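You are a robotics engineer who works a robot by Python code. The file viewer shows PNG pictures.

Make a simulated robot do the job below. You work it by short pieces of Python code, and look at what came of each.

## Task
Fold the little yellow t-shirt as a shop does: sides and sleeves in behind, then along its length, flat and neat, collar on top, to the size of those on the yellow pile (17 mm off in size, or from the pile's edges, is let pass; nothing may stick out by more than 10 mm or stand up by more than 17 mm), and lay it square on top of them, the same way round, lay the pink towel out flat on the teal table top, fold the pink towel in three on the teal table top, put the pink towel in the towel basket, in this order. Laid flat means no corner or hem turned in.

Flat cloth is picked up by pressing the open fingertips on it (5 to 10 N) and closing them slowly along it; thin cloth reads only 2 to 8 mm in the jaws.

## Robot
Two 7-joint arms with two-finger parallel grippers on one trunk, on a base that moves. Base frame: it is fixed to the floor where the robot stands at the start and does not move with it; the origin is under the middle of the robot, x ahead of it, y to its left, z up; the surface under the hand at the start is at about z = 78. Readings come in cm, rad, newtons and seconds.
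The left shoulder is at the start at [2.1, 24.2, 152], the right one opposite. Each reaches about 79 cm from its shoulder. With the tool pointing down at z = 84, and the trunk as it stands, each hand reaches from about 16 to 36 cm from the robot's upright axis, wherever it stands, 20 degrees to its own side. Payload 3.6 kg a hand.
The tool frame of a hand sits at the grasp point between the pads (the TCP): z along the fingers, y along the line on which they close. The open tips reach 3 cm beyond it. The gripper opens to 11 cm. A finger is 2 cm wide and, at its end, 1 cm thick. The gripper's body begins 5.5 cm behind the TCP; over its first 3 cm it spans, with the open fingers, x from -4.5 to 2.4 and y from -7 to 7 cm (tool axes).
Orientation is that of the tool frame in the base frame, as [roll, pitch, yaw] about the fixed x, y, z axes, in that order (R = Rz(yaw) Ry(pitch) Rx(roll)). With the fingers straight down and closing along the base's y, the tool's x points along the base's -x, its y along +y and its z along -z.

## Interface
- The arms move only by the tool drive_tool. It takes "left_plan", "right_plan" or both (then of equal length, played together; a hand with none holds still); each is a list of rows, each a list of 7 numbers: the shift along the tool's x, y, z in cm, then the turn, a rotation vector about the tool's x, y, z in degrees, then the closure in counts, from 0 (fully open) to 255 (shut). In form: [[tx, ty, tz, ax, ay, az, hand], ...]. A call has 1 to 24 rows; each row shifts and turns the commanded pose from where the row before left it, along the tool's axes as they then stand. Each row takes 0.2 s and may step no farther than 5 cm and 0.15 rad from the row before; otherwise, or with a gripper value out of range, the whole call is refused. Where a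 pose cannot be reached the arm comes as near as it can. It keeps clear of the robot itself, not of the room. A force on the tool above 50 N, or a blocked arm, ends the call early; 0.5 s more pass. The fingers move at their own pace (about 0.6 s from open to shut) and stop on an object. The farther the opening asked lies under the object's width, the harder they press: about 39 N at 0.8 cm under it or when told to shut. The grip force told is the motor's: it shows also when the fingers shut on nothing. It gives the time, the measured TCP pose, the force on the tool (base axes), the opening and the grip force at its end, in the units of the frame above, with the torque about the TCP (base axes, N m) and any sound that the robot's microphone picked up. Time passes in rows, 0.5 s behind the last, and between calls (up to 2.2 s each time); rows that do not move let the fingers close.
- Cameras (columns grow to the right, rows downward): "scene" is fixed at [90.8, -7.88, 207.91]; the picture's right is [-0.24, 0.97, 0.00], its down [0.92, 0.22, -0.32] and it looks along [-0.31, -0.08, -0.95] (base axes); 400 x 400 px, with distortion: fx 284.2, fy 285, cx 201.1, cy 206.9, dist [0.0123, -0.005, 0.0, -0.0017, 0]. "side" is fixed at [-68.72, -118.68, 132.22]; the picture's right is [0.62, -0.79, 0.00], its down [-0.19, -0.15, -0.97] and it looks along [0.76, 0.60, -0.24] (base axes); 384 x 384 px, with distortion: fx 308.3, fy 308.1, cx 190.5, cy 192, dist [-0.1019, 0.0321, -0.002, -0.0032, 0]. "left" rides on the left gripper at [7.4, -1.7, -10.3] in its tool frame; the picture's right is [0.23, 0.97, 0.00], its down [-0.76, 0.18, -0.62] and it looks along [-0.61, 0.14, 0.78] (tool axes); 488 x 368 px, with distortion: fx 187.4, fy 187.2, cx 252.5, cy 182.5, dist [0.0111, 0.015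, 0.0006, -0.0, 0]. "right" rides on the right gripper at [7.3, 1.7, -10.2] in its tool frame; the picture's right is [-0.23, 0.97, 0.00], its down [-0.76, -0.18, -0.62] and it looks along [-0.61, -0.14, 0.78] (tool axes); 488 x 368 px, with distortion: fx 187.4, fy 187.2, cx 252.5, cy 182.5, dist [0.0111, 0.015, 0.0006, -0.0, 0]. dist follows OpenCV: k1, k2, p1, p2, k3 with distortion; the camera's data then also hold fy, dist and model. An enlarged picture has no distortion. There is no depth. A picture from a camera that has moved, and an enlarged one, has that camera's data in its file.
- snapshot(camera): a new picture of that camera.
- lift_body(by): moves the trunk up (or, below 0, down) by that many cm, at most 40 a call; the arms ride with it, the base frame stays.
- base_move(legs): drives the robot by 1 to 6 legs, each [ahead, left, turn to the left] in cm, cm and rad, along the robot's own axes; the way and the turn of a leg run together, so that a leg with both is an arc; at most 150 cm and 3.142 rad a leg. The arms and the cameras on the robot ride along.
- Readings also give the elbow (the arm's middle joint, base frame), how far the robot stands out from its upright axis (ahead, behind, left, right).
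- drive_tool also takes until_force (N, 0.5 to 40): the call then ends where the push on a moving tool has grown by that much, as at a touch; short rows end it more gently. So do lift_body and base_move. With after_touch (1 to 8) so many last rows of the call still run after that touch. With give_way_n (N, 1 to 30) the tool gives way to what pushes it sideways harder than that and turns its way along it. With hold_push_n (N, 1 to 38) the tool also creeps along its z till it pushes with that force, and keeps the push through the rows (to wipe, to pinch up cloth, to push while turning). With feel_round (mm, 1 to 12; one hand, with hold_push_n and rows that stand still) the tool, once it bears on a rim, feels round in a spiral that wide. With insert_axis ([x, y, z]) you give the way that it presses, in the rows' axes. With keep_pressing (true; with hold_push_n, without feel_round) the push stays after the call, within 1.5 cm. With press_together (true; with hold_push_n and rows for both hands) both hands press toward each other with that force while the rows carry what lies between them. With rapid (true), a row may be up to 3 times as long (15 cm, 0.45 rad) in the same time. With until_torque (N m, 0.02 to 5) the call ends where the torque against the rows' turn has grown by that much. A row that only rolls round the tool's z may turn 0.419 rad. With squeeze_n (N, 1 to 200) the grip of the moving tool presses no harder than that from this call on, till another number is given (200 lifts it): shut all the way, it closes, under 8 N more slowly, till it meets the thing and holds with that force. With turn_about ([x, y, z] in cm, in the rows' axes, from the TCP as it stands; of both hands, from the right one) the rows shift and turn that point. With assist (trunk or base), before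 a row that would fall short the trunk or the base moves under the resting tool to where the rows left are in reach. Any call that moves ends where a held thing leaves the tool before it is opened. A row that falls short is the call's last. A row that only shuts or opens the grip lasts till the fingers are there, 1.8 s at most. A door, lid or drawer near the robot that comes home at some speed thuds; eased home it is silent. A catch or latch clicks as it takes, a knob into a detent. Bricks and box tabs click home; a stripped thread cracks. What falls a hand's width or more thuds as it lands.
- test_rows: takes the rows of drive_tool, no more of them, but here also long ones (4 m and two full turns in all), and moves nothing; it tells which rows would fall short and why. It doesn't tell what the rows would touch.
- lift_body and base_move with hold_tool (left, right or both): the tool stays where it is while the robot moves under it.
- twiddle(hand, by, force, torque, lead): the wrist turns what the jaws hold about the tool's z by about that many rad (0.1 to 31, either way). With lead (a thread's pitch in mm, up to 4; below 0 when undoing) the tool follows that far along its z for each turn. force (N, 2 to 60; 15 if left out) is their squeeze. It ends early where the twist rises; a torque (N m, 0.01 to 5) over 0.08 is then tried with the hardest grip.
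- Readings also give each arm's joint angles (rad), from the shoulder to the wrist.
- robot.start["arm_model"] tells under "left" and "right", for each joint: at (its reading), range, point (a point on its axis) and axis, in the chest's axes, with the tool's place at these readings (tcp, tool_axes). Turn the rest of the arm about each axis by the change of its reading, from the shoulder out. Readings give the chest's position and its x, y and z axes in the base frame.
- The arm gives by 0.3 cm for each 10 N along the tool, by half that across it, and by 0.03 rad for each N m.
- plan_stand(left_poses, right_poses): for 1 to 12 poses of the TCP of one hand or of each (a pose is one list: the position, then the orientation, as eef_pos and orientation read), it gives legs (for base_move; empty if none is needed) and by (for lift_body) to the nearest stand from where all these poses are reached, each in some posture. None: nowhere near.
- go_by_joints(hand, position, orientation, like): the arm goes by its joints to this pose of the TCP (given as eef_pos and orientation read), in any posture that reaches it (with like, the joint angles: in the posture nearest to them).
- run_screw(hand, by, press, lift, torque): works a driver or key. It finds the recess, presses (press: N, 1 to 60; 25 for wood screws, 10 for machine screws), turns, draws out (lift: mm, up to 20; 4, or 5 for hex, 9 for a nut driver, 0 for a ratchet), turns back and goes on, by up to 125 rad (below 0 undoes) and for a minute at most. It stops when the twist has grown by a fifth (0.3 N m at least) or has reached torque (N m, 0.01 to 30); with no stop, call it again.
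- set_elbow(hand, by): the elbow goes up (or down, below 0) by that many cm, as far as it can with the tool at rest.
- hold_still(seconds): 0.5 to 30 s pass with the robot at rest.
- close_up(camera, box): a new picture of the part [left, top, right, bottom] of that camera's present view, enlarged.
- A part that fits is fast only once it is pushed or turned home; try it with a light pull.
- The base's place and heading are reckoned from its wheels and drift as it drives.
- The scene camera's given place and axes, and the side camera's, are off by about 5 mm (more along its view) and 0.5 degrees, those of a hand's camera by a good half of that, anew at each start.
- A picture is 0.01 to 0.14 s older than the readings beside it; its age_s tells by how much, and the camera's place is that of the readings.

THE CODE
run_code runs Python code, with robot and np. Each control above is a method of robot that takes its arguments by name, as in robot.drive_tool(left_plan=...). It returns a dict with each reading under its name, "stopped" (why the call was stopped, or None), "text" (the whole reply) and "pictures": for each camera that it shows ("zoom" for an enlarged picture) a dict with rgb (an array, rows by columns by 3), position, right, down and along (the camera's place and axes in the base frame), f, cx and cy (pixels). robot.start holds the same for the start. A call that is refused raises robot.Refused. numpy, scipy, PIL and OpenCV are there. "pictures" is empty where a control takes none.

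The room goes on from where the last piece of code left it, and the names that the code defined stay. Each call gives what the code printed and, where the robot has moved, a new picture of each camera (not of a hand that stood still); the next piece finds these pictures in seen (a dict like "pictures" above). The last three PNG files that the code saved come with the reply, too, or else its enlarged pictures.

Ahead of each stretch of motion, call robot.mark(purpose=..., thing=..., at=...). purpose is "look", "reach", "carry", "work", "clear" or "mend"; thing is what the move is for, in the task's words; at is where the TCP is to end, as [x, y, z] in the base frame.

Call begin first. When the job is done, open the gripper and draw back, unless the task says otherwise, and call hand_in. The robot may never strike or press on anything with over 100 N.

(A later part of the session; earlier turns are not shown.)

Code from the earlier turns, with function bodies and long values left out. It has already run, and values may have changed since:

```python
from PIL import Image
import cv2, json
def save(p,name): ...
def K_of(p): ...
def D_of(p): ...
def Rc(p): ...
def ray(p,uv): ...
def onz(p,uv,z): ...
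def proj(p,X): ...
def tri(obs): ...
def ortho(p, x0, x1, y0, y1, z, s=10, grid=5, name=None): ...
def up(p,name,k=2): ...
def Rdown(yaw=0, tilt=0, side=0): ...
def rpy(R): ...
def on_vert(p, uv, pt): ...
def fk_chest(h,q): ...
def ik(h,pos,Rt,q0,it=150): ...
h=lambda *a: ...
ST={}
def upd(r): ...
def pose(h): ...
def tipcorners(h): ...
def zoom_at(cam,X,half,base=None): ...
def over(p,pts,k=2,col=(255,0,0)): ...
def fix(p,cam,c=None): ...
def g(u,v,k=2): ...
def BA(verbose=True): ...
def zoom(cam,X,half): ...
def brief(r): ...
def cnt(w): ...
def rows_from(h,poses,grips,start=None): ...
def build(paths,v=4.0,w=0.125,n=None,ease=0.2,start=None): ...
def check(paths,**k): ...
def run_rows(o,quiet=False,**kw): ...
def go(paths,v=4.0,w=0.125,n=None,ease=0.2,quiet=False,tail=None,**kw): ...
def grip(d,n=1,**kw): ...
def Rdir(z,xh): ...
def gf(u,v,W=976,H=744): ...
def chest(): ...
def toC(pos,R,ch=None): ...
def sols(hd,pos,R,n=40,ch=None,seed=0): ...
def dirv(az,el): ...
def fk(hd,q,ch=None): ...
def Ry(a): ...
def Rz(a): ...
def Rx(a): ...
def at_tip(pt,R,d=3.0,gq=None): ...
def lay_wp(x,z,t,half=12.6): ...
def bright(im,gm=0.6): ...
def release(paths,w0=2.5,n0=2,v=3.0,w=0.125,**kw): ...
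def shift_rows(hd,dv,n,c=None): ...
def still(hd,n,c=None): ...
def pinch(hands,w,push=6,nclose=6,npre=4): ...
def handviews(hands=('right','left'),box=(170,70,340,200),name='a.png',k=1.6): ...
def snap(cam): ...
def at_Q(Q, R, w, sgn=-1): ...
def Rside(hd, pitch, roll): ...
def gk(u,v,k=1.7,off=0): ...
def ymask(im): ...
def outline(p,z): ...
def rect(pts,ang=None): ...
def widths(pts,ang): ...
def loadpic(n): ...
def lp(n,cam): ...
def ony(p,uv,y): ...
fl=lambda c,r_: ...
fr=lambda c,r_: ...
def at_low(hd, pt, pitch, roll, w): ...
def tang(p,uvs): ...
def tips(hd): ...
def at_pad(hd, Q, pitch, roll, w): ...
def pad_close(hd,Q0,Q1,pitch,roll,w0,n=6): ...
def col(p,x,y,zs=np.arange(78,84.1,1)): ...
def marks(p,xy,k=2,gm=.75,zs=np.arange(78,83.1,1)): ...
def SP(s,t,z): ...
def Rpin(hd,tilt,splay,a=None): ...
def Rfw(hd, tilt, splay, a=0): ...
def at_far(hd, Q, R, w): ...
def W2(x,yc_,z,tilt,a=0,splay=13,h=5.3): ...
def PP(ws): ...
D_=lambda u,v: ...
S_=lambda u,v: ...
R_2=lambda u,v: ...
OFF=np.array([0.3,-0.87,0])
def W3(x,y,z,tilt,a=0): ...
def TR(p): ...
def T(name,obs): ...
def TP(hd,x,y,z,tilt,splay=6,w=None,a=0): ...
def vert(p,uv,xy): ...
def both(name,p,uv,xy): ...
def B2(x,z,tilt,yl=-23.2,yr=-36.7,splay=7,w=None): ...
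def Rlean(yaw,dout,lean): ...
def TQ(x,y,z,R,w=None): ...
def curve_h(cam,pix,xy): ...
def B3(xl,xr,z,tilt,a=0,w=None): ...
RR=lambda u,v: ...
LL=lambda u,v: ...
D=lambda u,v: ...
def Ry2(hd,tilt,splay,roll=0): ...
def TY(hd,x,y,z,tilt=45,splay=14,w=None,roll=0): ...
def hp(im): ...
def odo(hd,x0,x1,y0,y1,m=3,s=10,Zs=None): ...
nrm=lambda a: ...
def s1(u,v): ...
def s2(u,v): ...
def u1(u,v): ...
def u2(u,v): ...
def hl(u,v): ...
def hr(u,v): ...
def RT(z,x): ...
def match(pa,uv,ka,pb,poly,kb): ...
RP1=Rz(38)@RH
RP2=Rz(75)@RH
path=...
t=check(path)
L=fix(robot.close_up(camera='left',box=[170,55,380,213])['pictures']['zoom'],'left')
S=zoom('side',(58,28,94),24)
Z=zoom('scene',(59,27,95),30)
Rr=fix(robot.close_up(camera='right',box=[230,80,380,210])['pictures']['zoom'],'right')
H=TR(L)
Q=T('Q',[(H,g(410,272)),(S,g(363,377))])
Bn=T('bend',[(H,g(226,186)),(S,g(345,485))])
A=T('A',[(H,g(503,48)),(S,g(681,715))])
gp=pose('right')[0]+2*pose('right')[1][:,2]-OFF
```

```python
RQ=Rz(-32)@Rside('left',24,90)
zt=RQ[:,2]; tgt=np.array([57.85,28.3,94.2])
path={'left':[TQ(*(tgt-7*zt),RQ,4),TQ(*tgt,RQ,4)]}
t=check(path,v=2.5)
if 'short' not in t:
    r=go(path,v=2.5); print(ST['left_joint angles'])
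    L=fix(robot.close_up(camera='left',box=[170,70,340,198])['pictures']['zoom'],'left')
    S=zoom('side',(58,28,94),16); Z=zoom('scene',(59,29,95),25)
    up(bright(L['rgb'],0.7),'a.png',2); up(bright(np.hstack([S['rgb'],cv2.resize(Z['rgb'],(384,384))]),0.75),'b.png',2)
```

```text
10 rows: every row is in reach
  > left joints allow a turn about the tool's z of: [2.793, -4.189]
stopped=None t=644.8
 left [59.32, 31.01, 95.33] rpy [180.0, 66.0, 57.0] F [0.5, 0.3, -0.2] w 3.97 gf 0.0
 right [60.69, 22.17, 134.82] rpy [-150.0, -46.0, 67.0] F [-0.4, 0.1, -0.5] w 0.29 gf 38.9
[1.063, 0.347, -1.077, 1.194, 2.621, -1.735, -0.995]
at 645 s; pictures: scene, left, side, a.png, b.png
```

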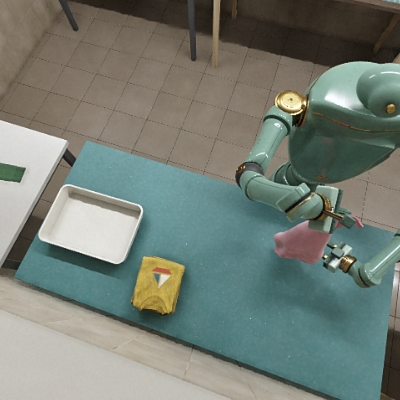

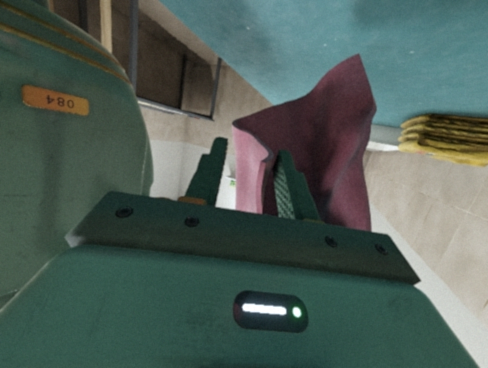

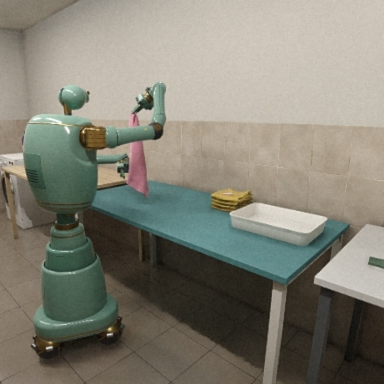

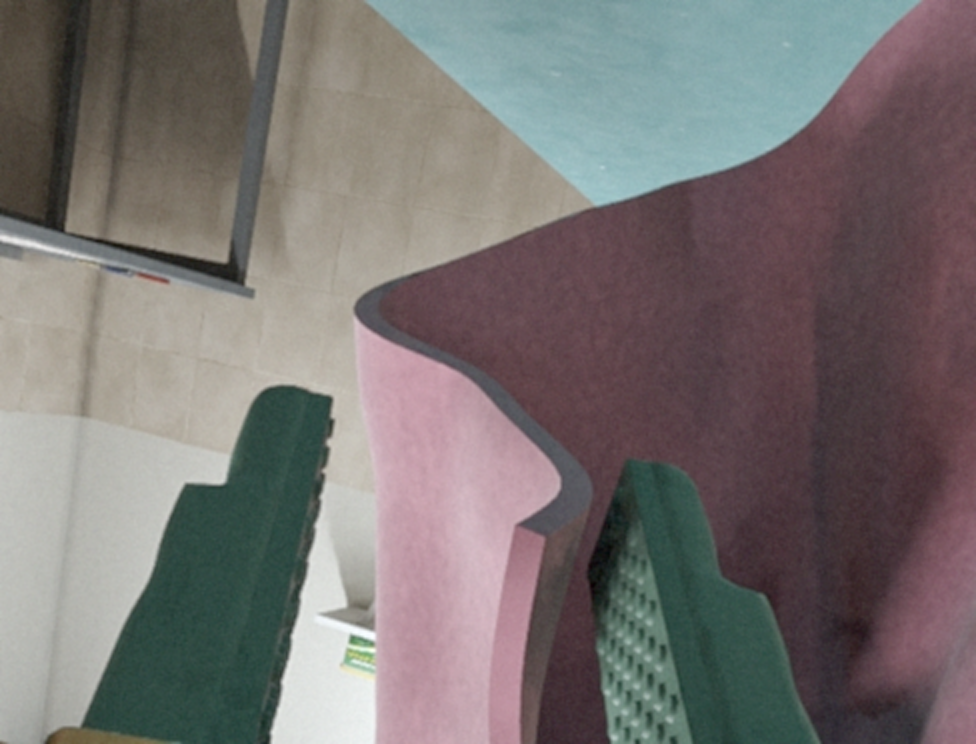

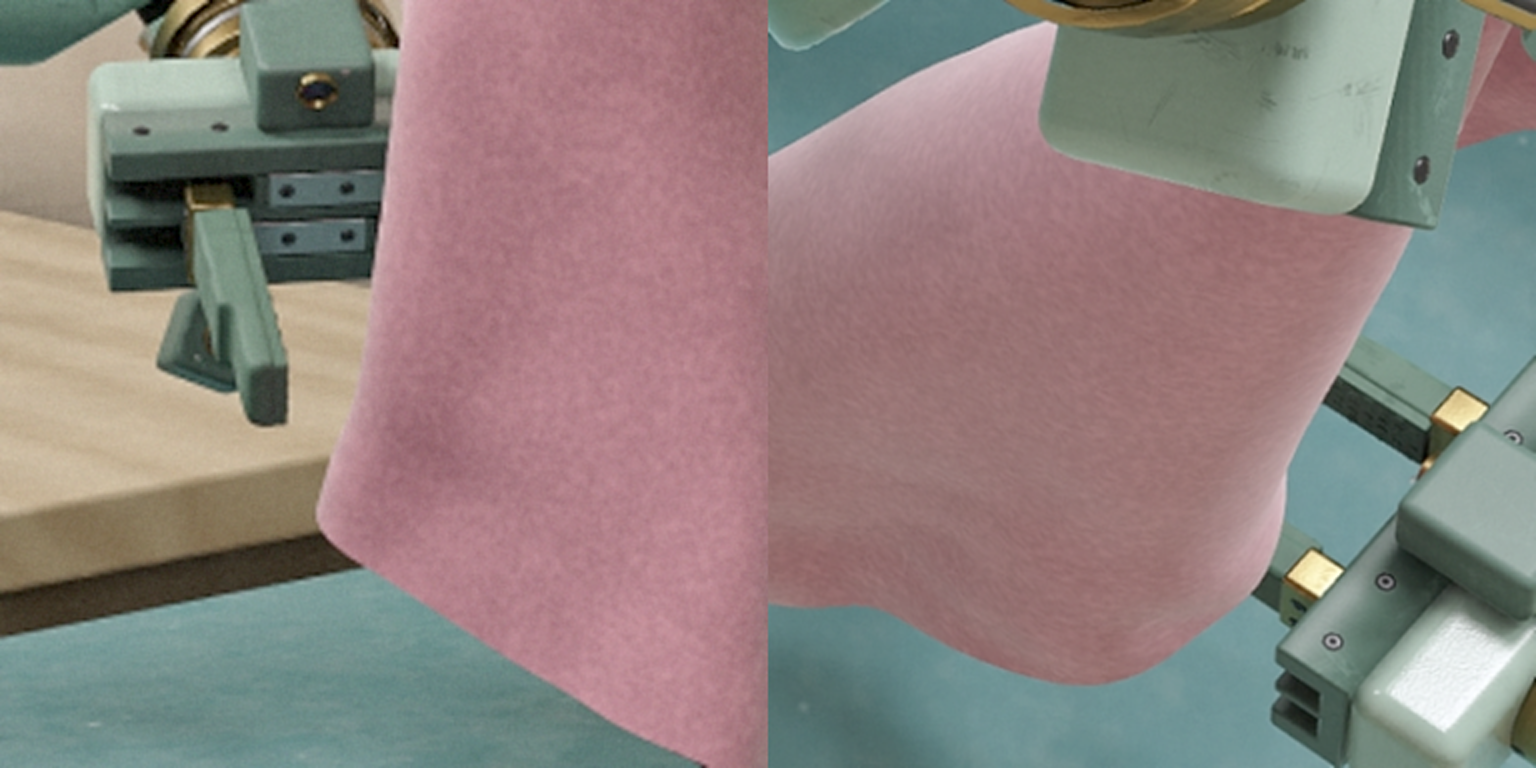

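```python
Q2=T('Q',[(H,g(410,272)),(TR(L),g(530,528))])
p,R=pose('left'); print('tool coords',R.T@(Q2+OFF-p),R.T@(Q+OFF-p))
Image.fromarray(bright(over(TR(L),[Q,Bn,A],2),0.7)).save('a.png')
```

```text
Q [59.31 30.23 93.79] [0.1 0.1]
tool coords [1.33573329 0.22068385 0.7978293 ] [1.37960471 0.07424926 0.64759337]
at 645 s; pictures: a.png
```

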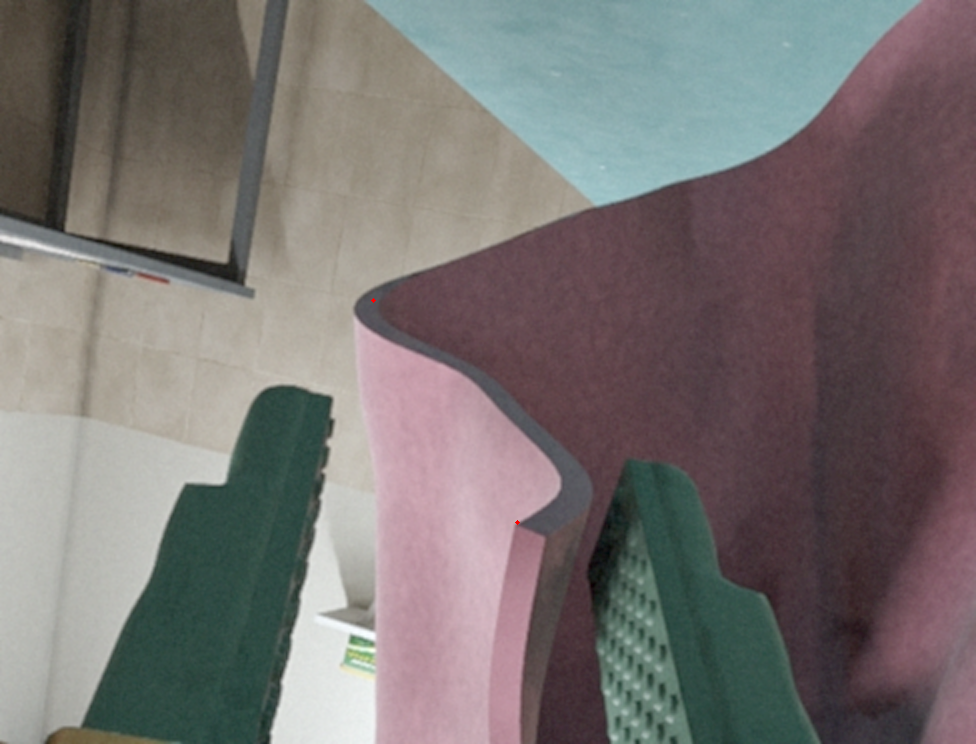

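```python
def RR(yaw,pitch,roll):
    # right hand: azimuth yaw, pitch down, roll 0 = camera up, + = toward the hand's right
    z=np.array([np.cos(np.radians(yaw))*np.cos(np.radians(pitch)),np.sin(np.radians(yaw))*np.cos(np.radians(pitch)),-np.sin(np.radians(pitch))])
    R=RT(z,[0,0,1]); return R@Rz(roll)
print(RR(107,37,26).round(2))
sp={'right':[TQ(63,17,133,RR(50,37,18)),TQ(68,6,126,RR(-10,32,8)),TQ(72,-3.5,116,RR(-62,22,0))],
    'left':[TQ(61,33,103,Rz(-15)@Rside('left',45,90)),TP('left',67,36,111,22,22),TP('left',72,35,116,42,6)]}
check(sp)
for nm,hd,w in [('Rend','right',TQ(45.5,-3.5,80.5,RT([0.1,-0.68,-0.72],[-1,0,0]))),('Rmid','right',TQ(62,-3.5,98,RR(-75,35,45))),('Rhang','right',sp['right'][-1]),('Lhang','left',sp['left'][-1])]:
    print(nm,[q.round(2) for q in sols(hd,w[0],w[1],n=25)][:4])
```

```text
[[ 0.26  0.94 -0.23]
 [ 0.65  0.01  0.76]
 [ 0.72 -0.35 -0.6 ]]
28 rows: every row is in reach
Rend [array([-0.14, -0.37,  0.03,  2.09, -0.5 , -1.8 ,  0.26]), array([-0.14, -0.37,  0.03,  2.09,  1.51,  1.8 ,  2.28]), array([ 0.98,  0.8 , -1.71,  2.09,  2.52,  2.76, -2.97]), array([ 0.94,  0.81, -1.65,  2.09,  1.82, -2.83,  2.61])]
Rmid [array([ 0.48, -0.37,  0.02,  1.88, -0.62, -2.02, -0.86]), array([ 0.48, -0.37,  0.02,  1.88,  1.18,  2.02,  0.94]), array([ 1.93,  0.52, -2.26,  1.88, -2.83,  2.31,  2.61]), array([ 1.68,  0.64, -1.92,  1.88,  2.2 , -2.83,  1.45])]
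Rhang [array([ 0.91, -0.37,  0.06,  1.71,  1.24,  1.83, -0.06]), array([ 0.91, -0.37,  0.06,  1.71, -0.75, -1.83, -2.05]), array([ 1.03,  0.19, -0.49,  1.71,  0.5 , -2.8 , -1.07]), array([ 2.28,  0.42, -2.31,  1.71, -2.83,  2.21,  1.42])]
Lhang [array([ 1.79,  0.43, -1.35,  1.77,  1.6 , -1.83,  0.27]), array([ 1.05, -0.37, -0.21,  1.77,  1.76,  2.7 ,  0.6 ]), array([ 1.68,  0.4 , -1.22,  1.77, -2.83,  1.96,  2.14])]
at 645 s; pictures: scene, side
```

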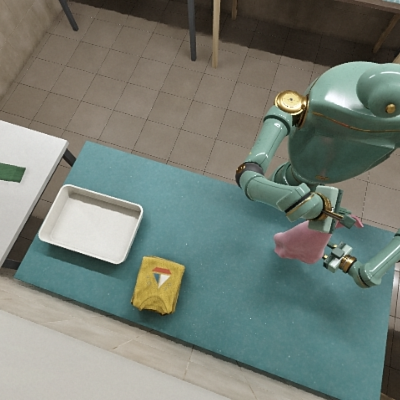

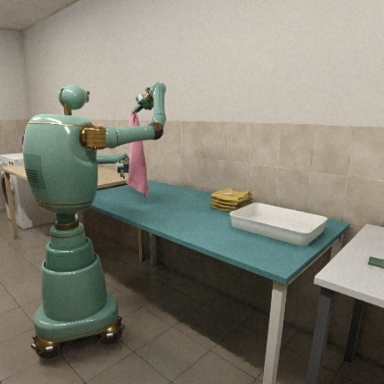

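```python
sp['right'][-1]=TQ(72,-3.2,116,RR(-60,28,0))
t=check(sp)
if 'short' not in t:
    r=grip({'left':255},n=1)
    robot.mark(purpose='work',thing='pink towel',at=[70,35,118])
    r=go(sp)
    print(ST['left_joint angles'],ST['right_joint angles'])
    S=zoom('side',(72,15,102),52); up(bright(S['rgb'],0.75),'a.png',2.4)
    Z=zoom('scene',(72,15,104),85); up(bright(Z['rgb'],0.75),'b.png',2.4)
```

```text
27 rows: every row is in reach
  > left joints allow a turn about the tool's z of: [2.793, -4.189]
stopped=None t=645.9
 left [59.42, 31.07, 95.37] rpy [180.0, 66.0, 57.0] F [0.4, 0.1, -0.3] w 0.3 gf 39.2
 right [60.69, 22.18, 134.81] rpy [-150.0, -46.0, 67.0] F [-0.4, 0.1, -0.4] w 0.29 gf 39.3
  > left joints allow a turn about the tool's z of: [3.316, -4.014] | right joints allow a turn about the tool's z of: [4.538, -1.92]
  > left joints allow a turn about the tool's z of: [3.142, -2.618] | right joints allow a turn about the tool's z of: [3.316, -2.967]
stopped=None t=652.7
 left [70.03, 35.82, 118.25] rpy [138.0, 4.0, 86.0] F [0.1, -0.1, -0.7] w 0.29 gf 39.5
 right [70.96, -0.33, 117.44] rpy [-180.0, -62.0, -60.0] F [-0.3, 0.2, -0.6] w 0.29 gf 38.9
[1.829, 0.435, -1.395, 1.775, 1.623, -1.796, 0.271] [2.08, 0.583, -1.948, 1.719, 1.885, -2.477, -0.166]
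at 653 s; pictures: scene, right, left, side, a.png, b.png
```

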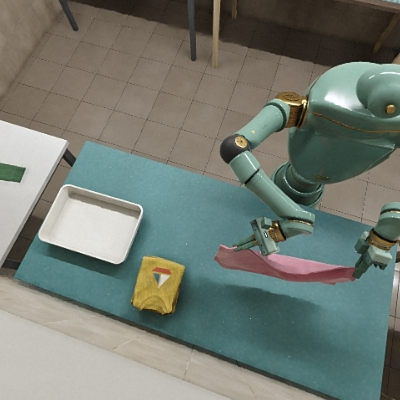

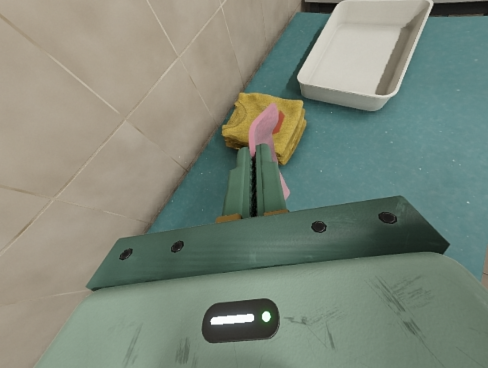

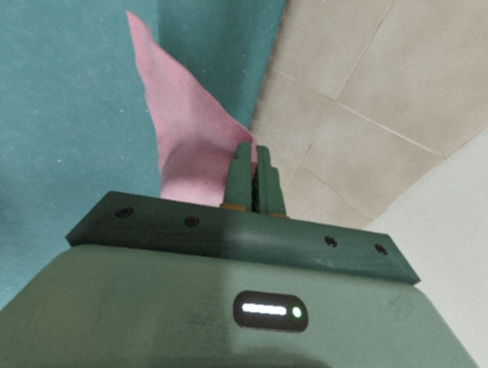

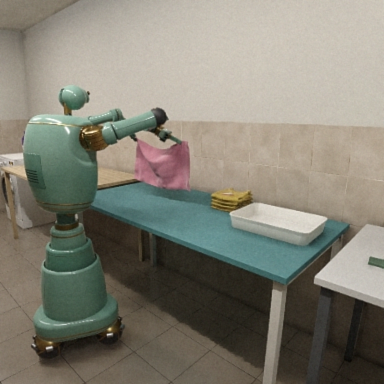

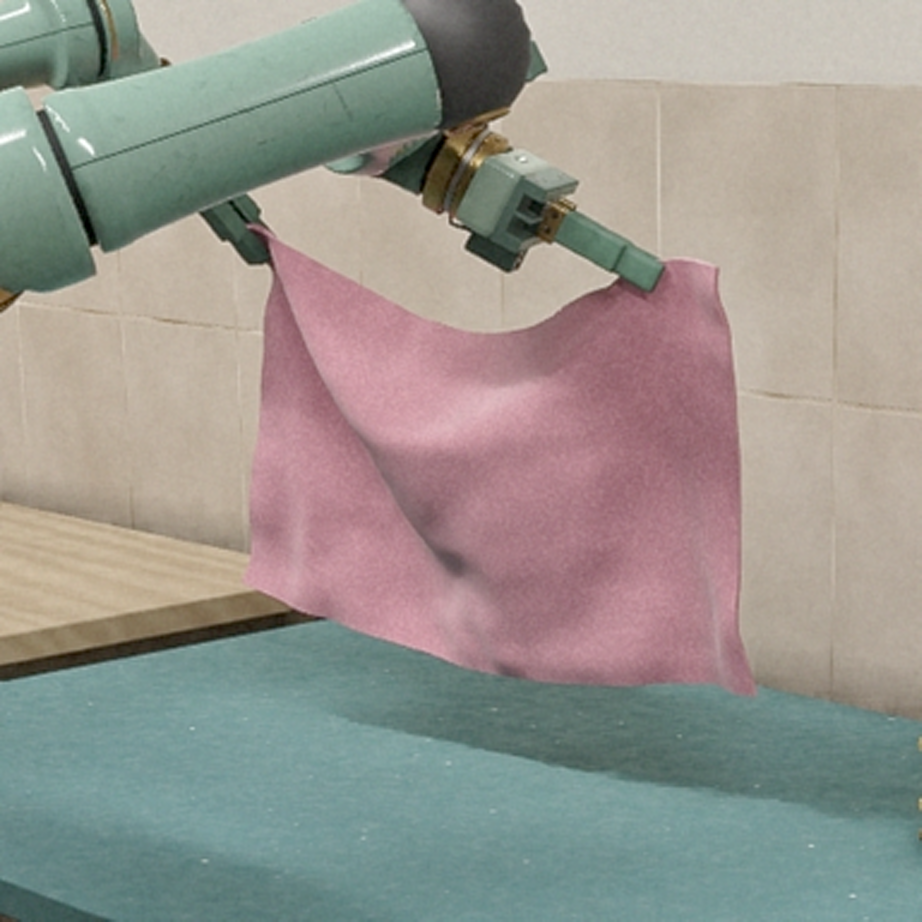

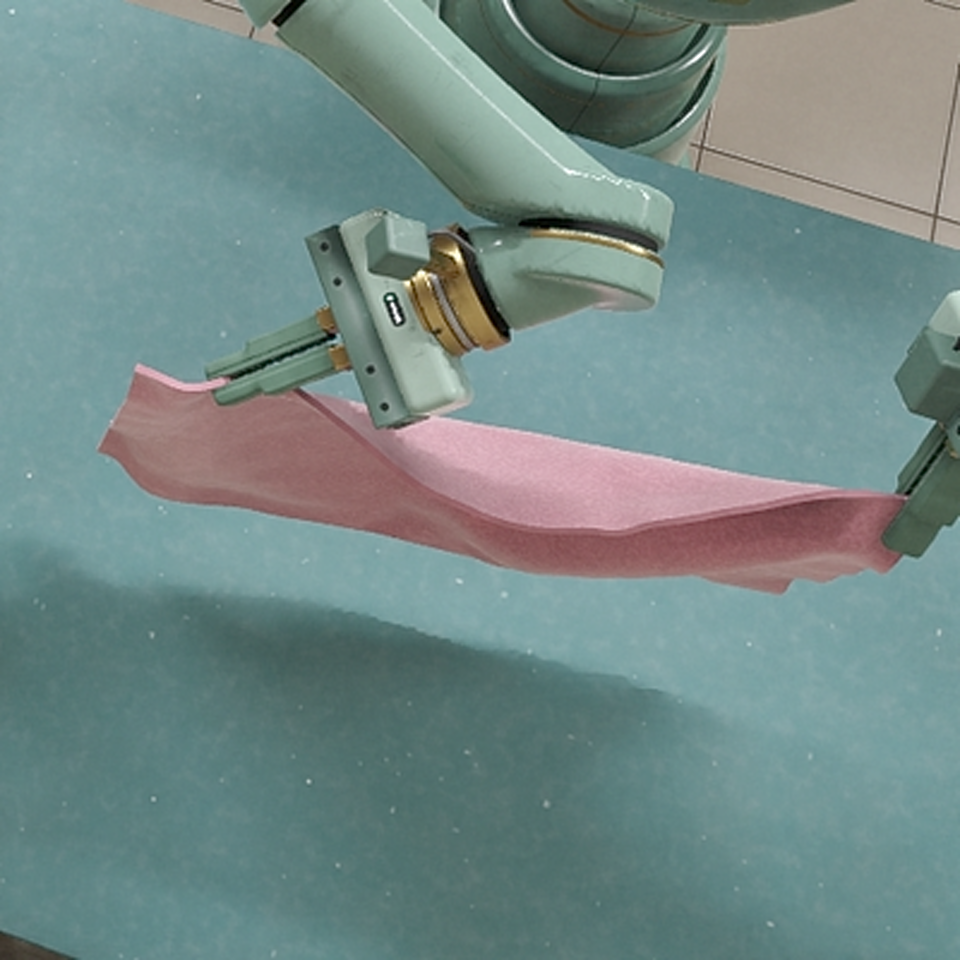

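```python
k=2.4
C=T('C',[(S,g(717,266,k)),(Z,g(137,367,k))])
D=T('D',[(S,g(755,695,k)),(Z,g(99,450,k))])
Lf=snap('left')
A=T('A',[(S,g(245,582,k)),(TR(Lf),g(128,12,1))]); 
A=T('A',[(S,g(245,582,k)),(Z,g(782,592,k))])
top=[(250,228),(300,255),(360,285),(420,318),(480,332),(540,322),(580,300),(615,280)]
P=[match(Z,uv,k,S,top,k) for uv in [(880,497),(820,492),(740,508),(640,530),(540,530),(460,505),(390,455),(330,410),(300,392)]]
P=np.array(P); print(np.linalg.norm(np.diff(P,axis=0),axis=1).sum(),np.linalg.norm(P[0]-P[-1]))
print(np.linalg.norm(C-D),np.linalg.norm(A-D))
```

```text
C [ 72.36  -8.08 117.02] [0.11 0.11]
D [73.46 -9.77 88.1 ] [0.6 0.6]
A [72.1  38.91 90.08] [0.23 0.23]
A [72.37 39.31 90.19] [0.32 0.32]
(880, 497) [ 70.19  33.19 117.52] [0.01 0.01]
(820, 492) [ 70.44  30.41 116.48] [0.02 0.02]
(740, 508) [ 71.96  26.88 114.72] [0. 0.]
(640, 530) [ 74.05  22.32 112.26] [0.03 0.03]
(540, 530) [ 75.13  17.08 111.05] [0.04 0.04]
(460, 505) [ 74.86  12.2  111.54] [0.02 0.02]
(390, 455) [ 73.11   7.57 112.51] [0. 0.]
(330, 410) [ 71.58   3.52 113.97] [0.01 0.01]
(300, 392) [ 71.12   1.54 114.79] [0.01 0.01]
34.987882171851865 31.777655165983134
28.99008726361631 49.142239414758336
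at 655 s; pictures: none, as the robot has not moved
```

```python
def laypath(yawE,pitchE,rollE,yR=-4.0,sep=42.2):
    yL=yR+sep
    K=[(76,111.5,0.0),(74.5,106,0.1),(70.5,103,0.22),(63,98.3,0.42),(55,91,0.66),(49,84.3,0.87),(45.5,79.4,1.0)]
    P={'right':[],'left':[]}
    for x,z,f in K:
        P['left'].append(TP('left',x,yL,z,40*(1-f)+0*f,4))
        P['right'].append(TQ(x-0.9*f,yR,z+0.8*(1-f)+2.2*f,RR(-60+(yawE+60)*f,28+(pitchE-28)*f,rollE*f)))
    return P
for a in [(-85,36,85),(-75,38,80),(-65,40,75)]:
    print(a); check(laypath(*a),v=2.5)
```

```text
(-85, 36, 85)
26 rows: every row is in reach
(-75, 38, 80)
26 rows: every row is in reach
(-65, 40, 75)
26 rows: every row is in reach
at 656 s; pictures: scene, side
```

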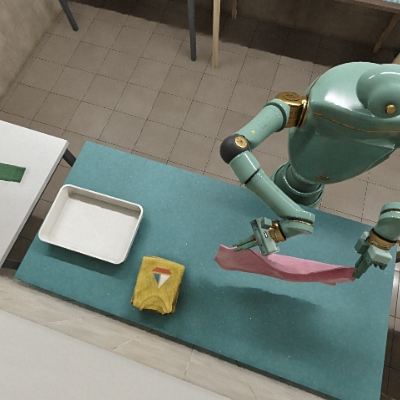

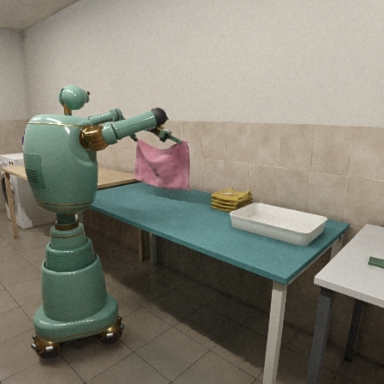

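```python
robot.mark(purpose='work',thing='pink towel',at=[45.5,38.5,82.4])
LP=laypath(-82,37,85)
r=go({h:LP[h][:4] for h in LP},v=2.5)
S=zoom('side',(68,15,92),52); up(bright(S['rgb'],0.75),'a.png',2.4)
Z=zoom('scene',(68,16,88),80); up(bright(Z['rgb'],0.75),'b.png',2.4)
```

```text
> left joints allow a turn about the tool's z of: [3.316, -2.618] | right joints allow a turn about the tool's z of: [2.094, -4.189]
stopped=None t=659.2
 left [61.88, 38.84, 100.99] rpy [156.0, 4.0, 89.0] F [0.2, -0.3, -0.7] w 0.29 gf 38.9
 right [61.7, -1.21, 101.33] rpy [-137.0, -44.0, -123.0] F [-0.2, 0.2, -0.6] w 0.29 gf 38.3
at 660 s; pictures: scene, right, left, side, a.png, b.png
```

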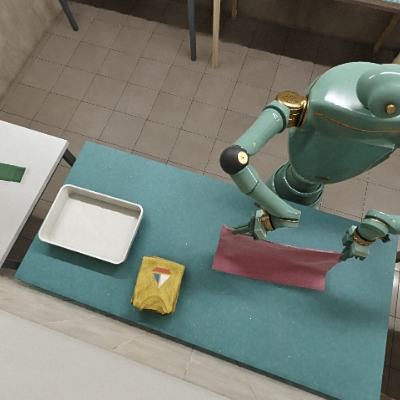

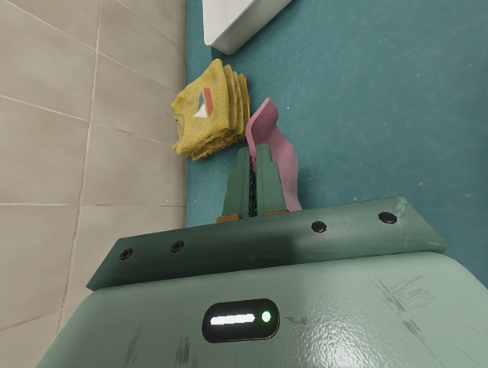

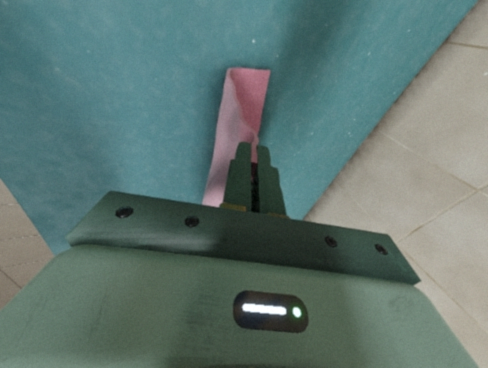

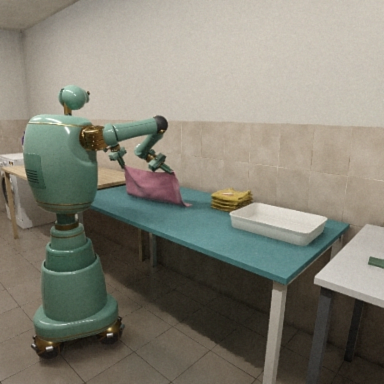

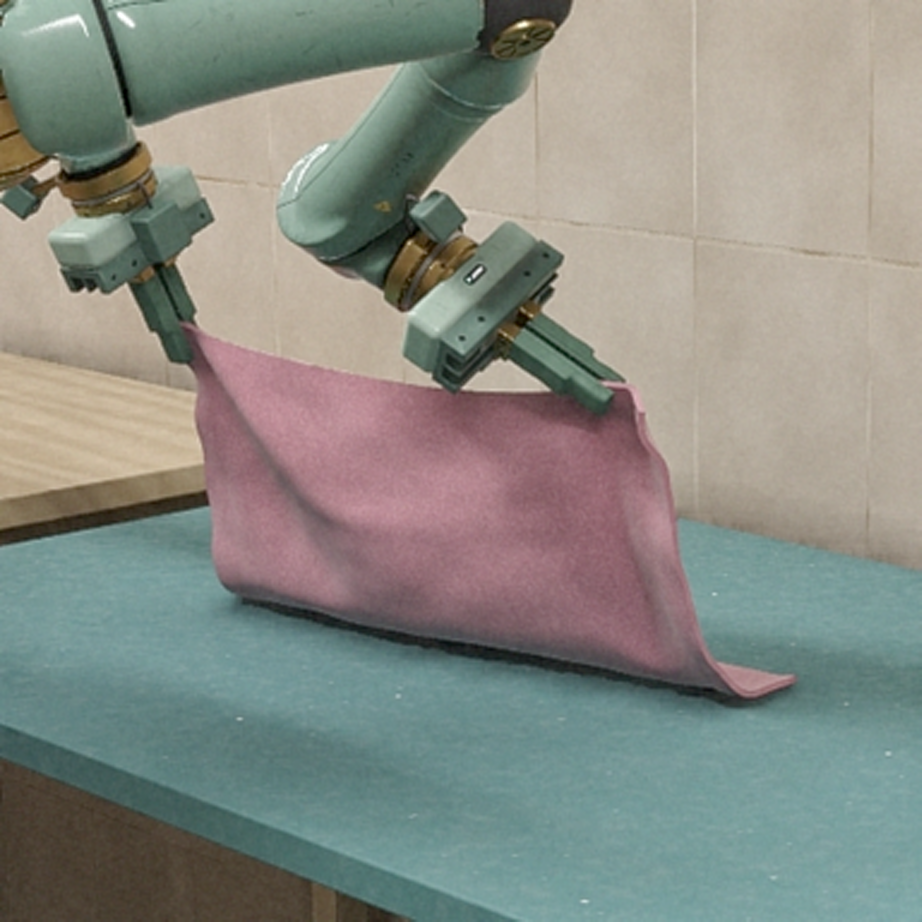

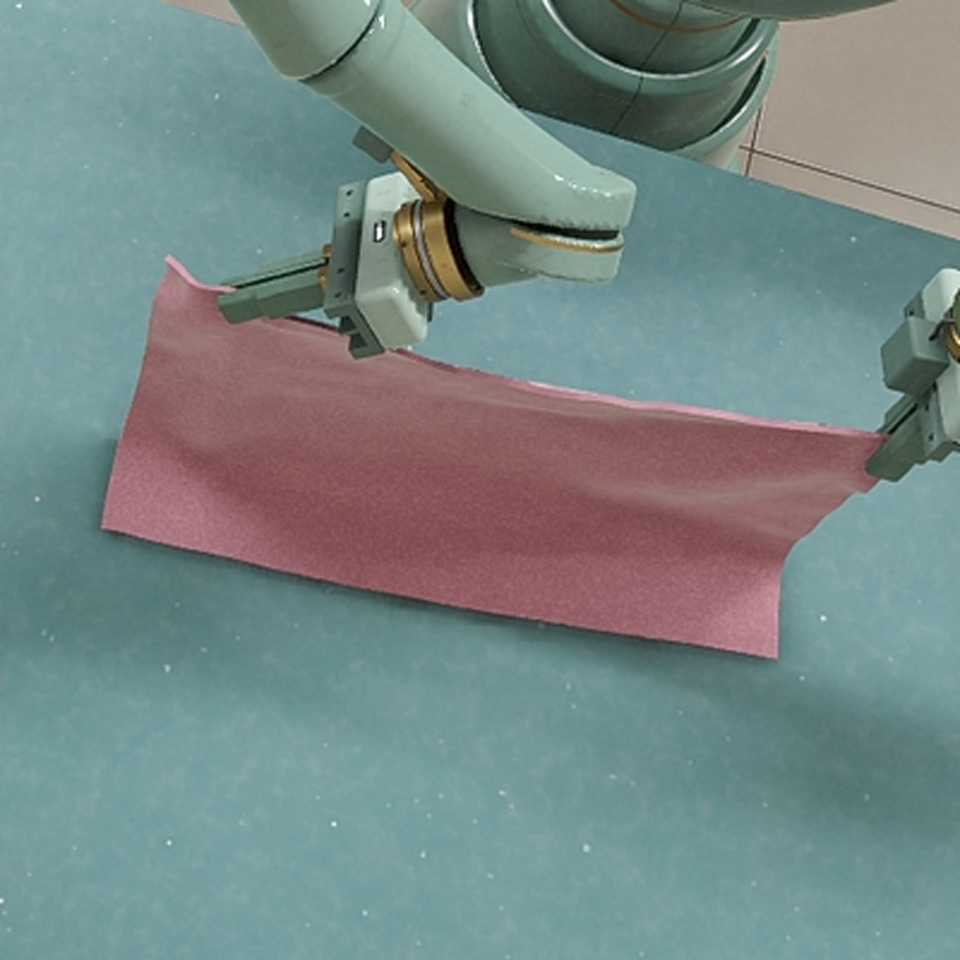

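```python
LP=laypath(-82,37,85,yR=-4.0,sep=42.7)
r=go({h:LP[h][4:] for h in LP},v=2.5)
S=zoom('side',(50,0,83),26); up(bright(S['rgb'],0.75),'a.png',2.4)
Z=zoom('scene',(58,16,80),75); ortho(Z,34,82,-16,48,78.4,s=15,grid=5,name='b.png')
handviews(name='c.png');
```

```text
> left joints allow a turn about the tool's z of: [3.491, -2.443] | right joints allow a turn about the tool's z of: [0.524, -5.76]
stopped=None t=662.6
 left [45.6, 39.42, 82.55] rpy [180.0, 4.0, 90.0] F [0.2, -1.3, 0.8] w 0.29 gf 39.2
 right [44.48, -1.1, 83.35] rpy [-127.0, -4.0, -169.0] F [-0.1, 1.3, -0.2] w 0.29 gf 39.1
at 663 s; pictures: scene, right, left, side, a.png, b.png, c.png
```

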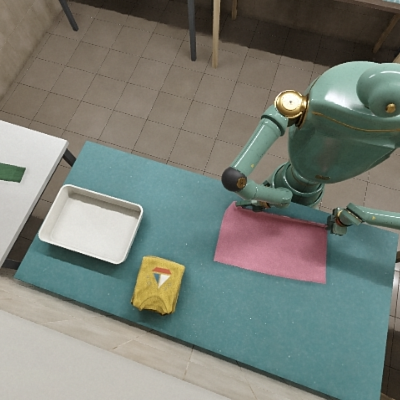

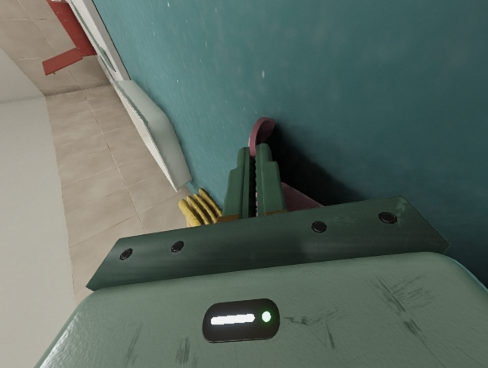

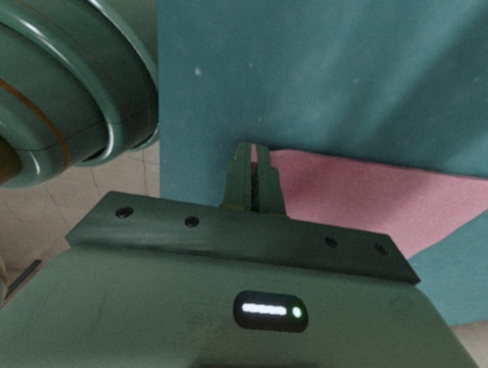

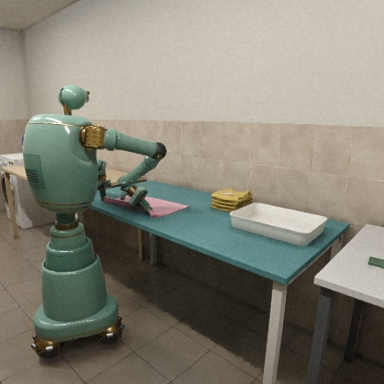

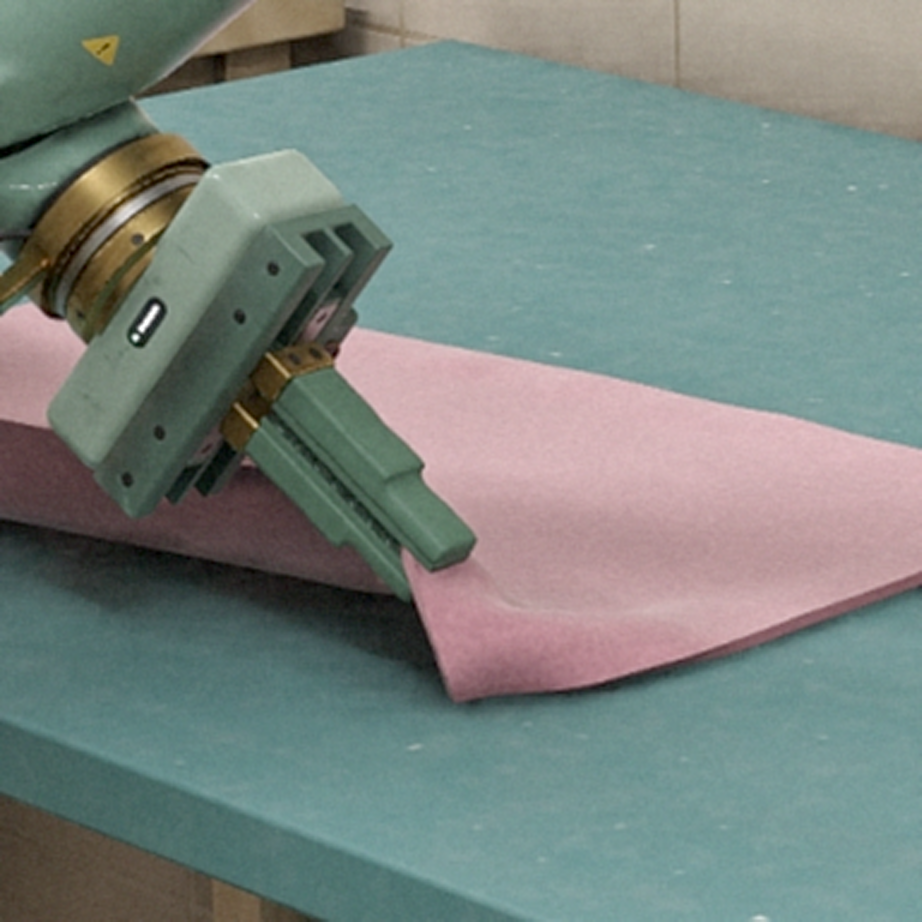

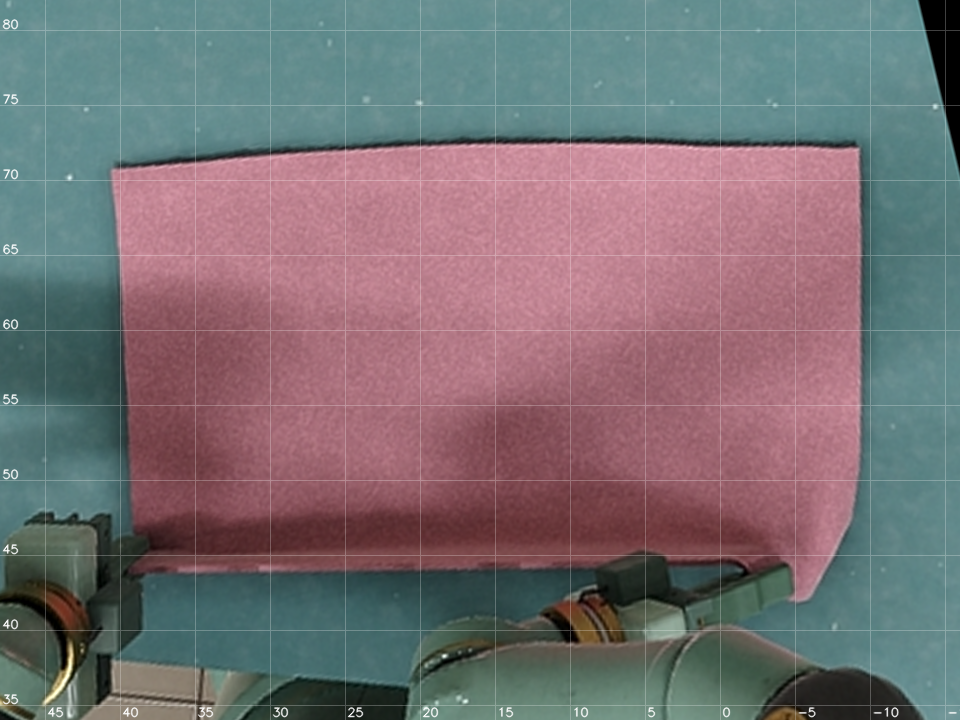

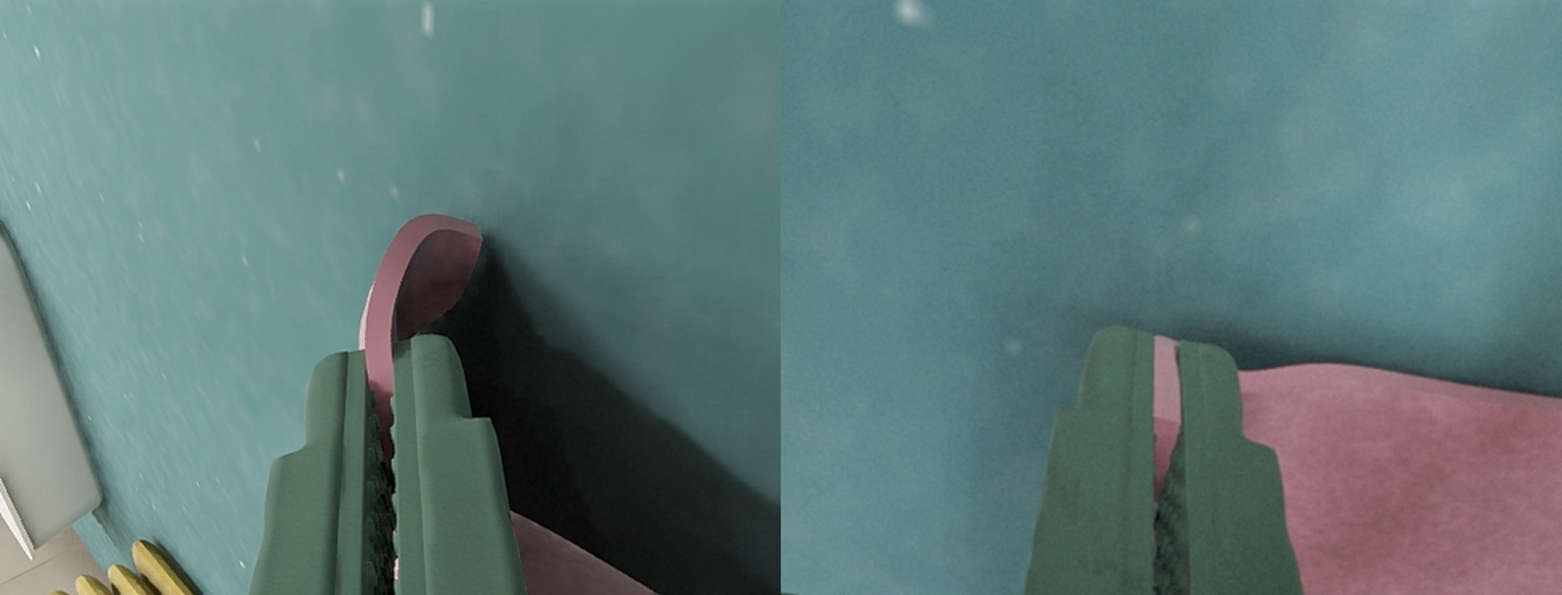

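```python
p,R=pose('right')
path={'right':[(p+np.array([-0.3,2.2,-0.8]),R,None)]}
check(path,n=4)
r=go(path,n=4)
S=zoom('side',(48,0,82),20); up(bright(S['rgb'],0.75),'a.png',2.2)
handviews(name='c.png');
```

```text
4 rows: every row is in reach
  > right joints allow a turn about the tool's z of: [0.524, -5.76]
stopped=None t=663.8
 left [45.6, 39.43, 82.57] rpy [-180.0, 4.0, 90.0] F [0.1, -0.4, 0.4] w 0.29 gf 39.2
 right [44.2, 1.02, 82.55] rpy [-127.0, -4.0, -169.0] F [-0.1, 0.1, -0.2] w 0.29 gf 39.3
at 664 s; pictures: scene, right, side, a.png, c.png
```

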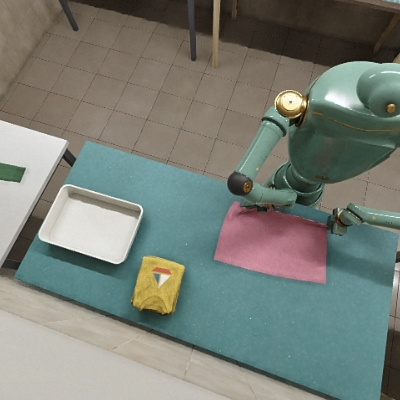

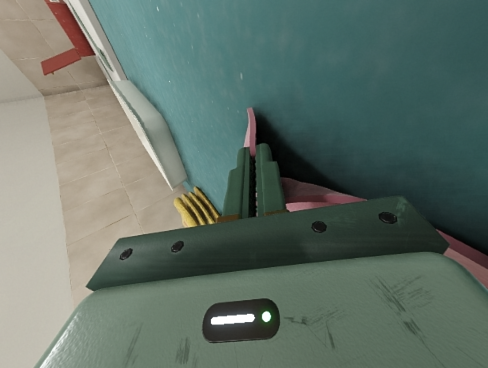

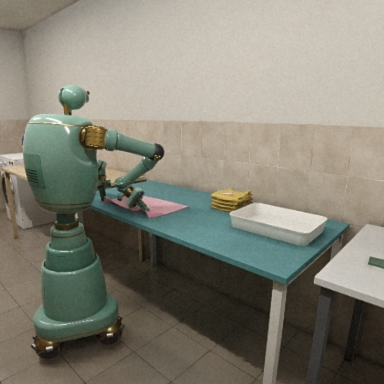

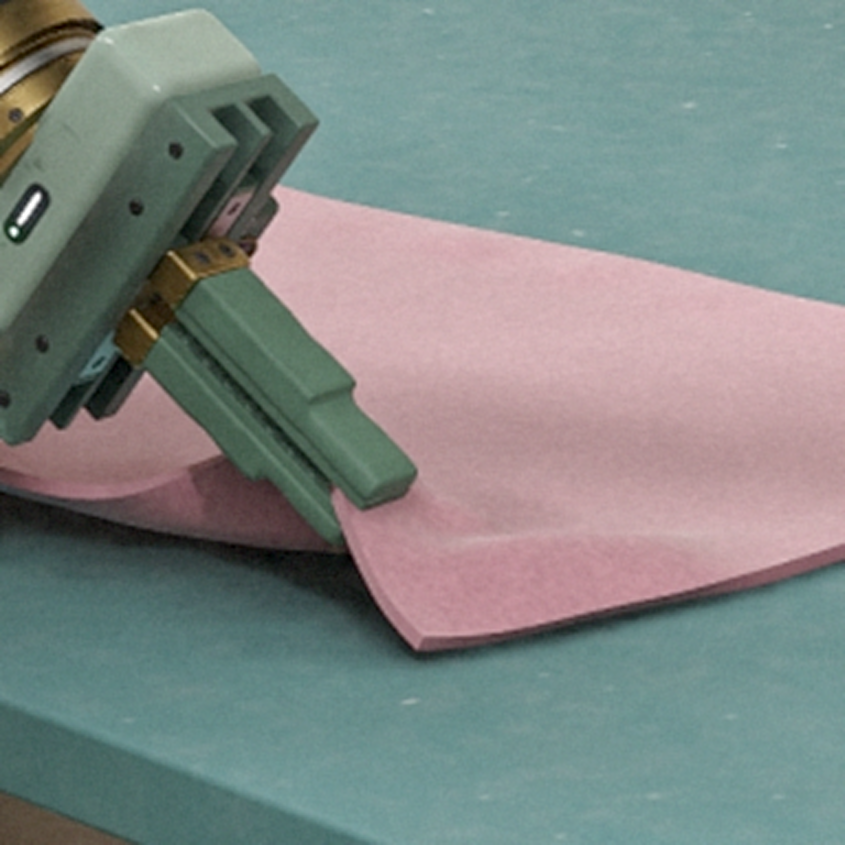

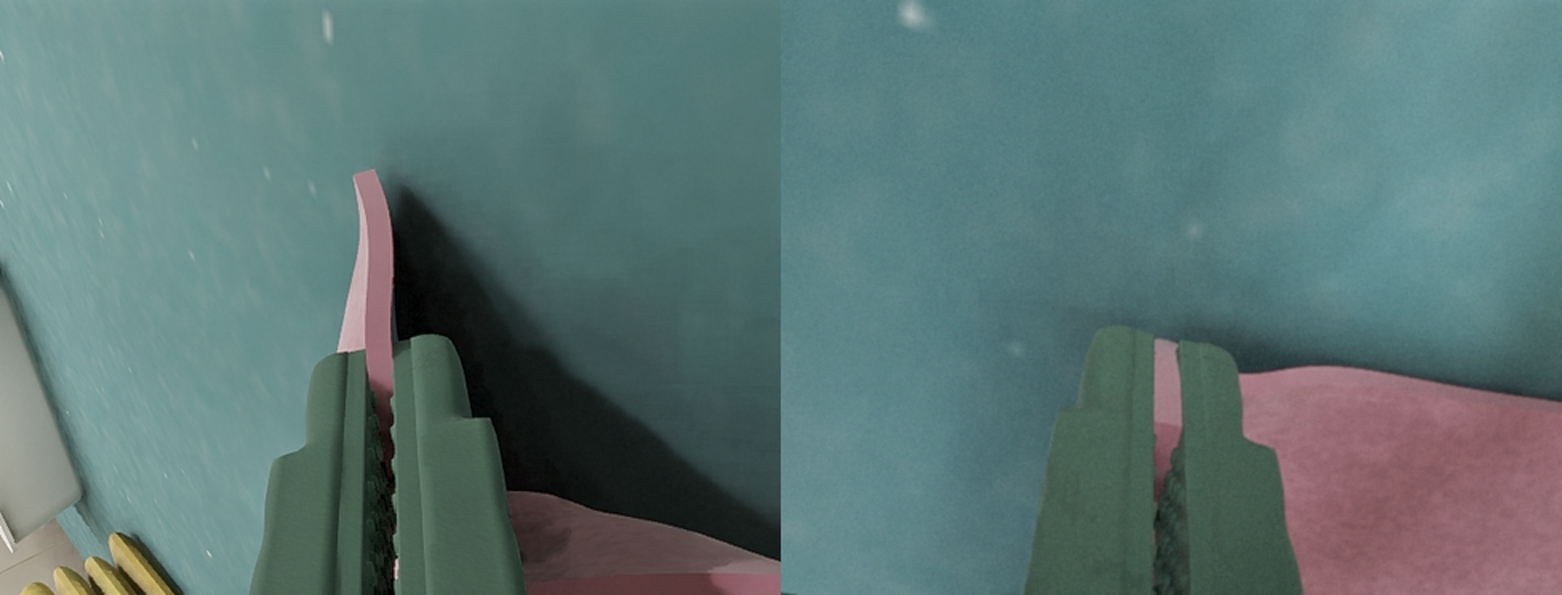

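```python
robot.mark(purpose='clear',thing='pink towel',at=[48,42,92])
p,R=pose('right'); tip=p+3*R[:,2]-OFF; pl,Rl=pose('left'); tl=pl+3*Rl[:,2]-OFF
print(tip,tl)
path={'right':[TQ(tip[0]-3.3,tip[1]-0.4,tip[2]+0.1,R,1.8),TQ(tip[0]-3.0,tip[1]+2,tip[2]+4.5,RT([0.05,-0.62,-0.78],[-1,0,0]),2.6),TQ(45,12,91,RT([0.0,-0.2,-1],[-1,0,0]),4)],
      'left':[TQ(tl[0]-1.2,tl[1],tl[2]+2.6,Rl,2.6),TQ(tl[0]+0.5,tl[1]+1.5,tl[2]+7,Rz(12)@Rl,3.2),TQ(52,44,92,Ry(-8)@Rdown(-50),4)]}
r=release(path,w0={'right':1.8,'left':2.6},n0=2,v=2.2)
Z=zoom('scene',(58,16,80),75); ortho(Z,34,82,-16,48,78.4,s=15,grid=5,name='b.png')
S=zoom('side',(55,14,80),48); up(bright(S['rgb'],0.75),'a.png',2.4)
```

```text
[44.43625361 -1.85258116 80.7450645 ] [45.49483438 38.71419578 79.57777644]
  > left joints allow a turn about the tool's z of: [4.189, -1.745] | right joints allow a turn about the tool's z of: [0.698, -5.76]
stopped=None t=667.7
 left [51.72, 44.56, 94.87] rpy [174.0, 5.0, 129.0] F [0.3, -0.2, -0.7] w 4.1 gf 0.1
 right [45.07, 13.12, 93.87] rpy [-169.0, -0.0, 180.0] F [-0.5, 0.3, -0.1] w 3.98 gf 0.1
at 668 s; pictures: scene, right, left, side, b.png, a.png
```

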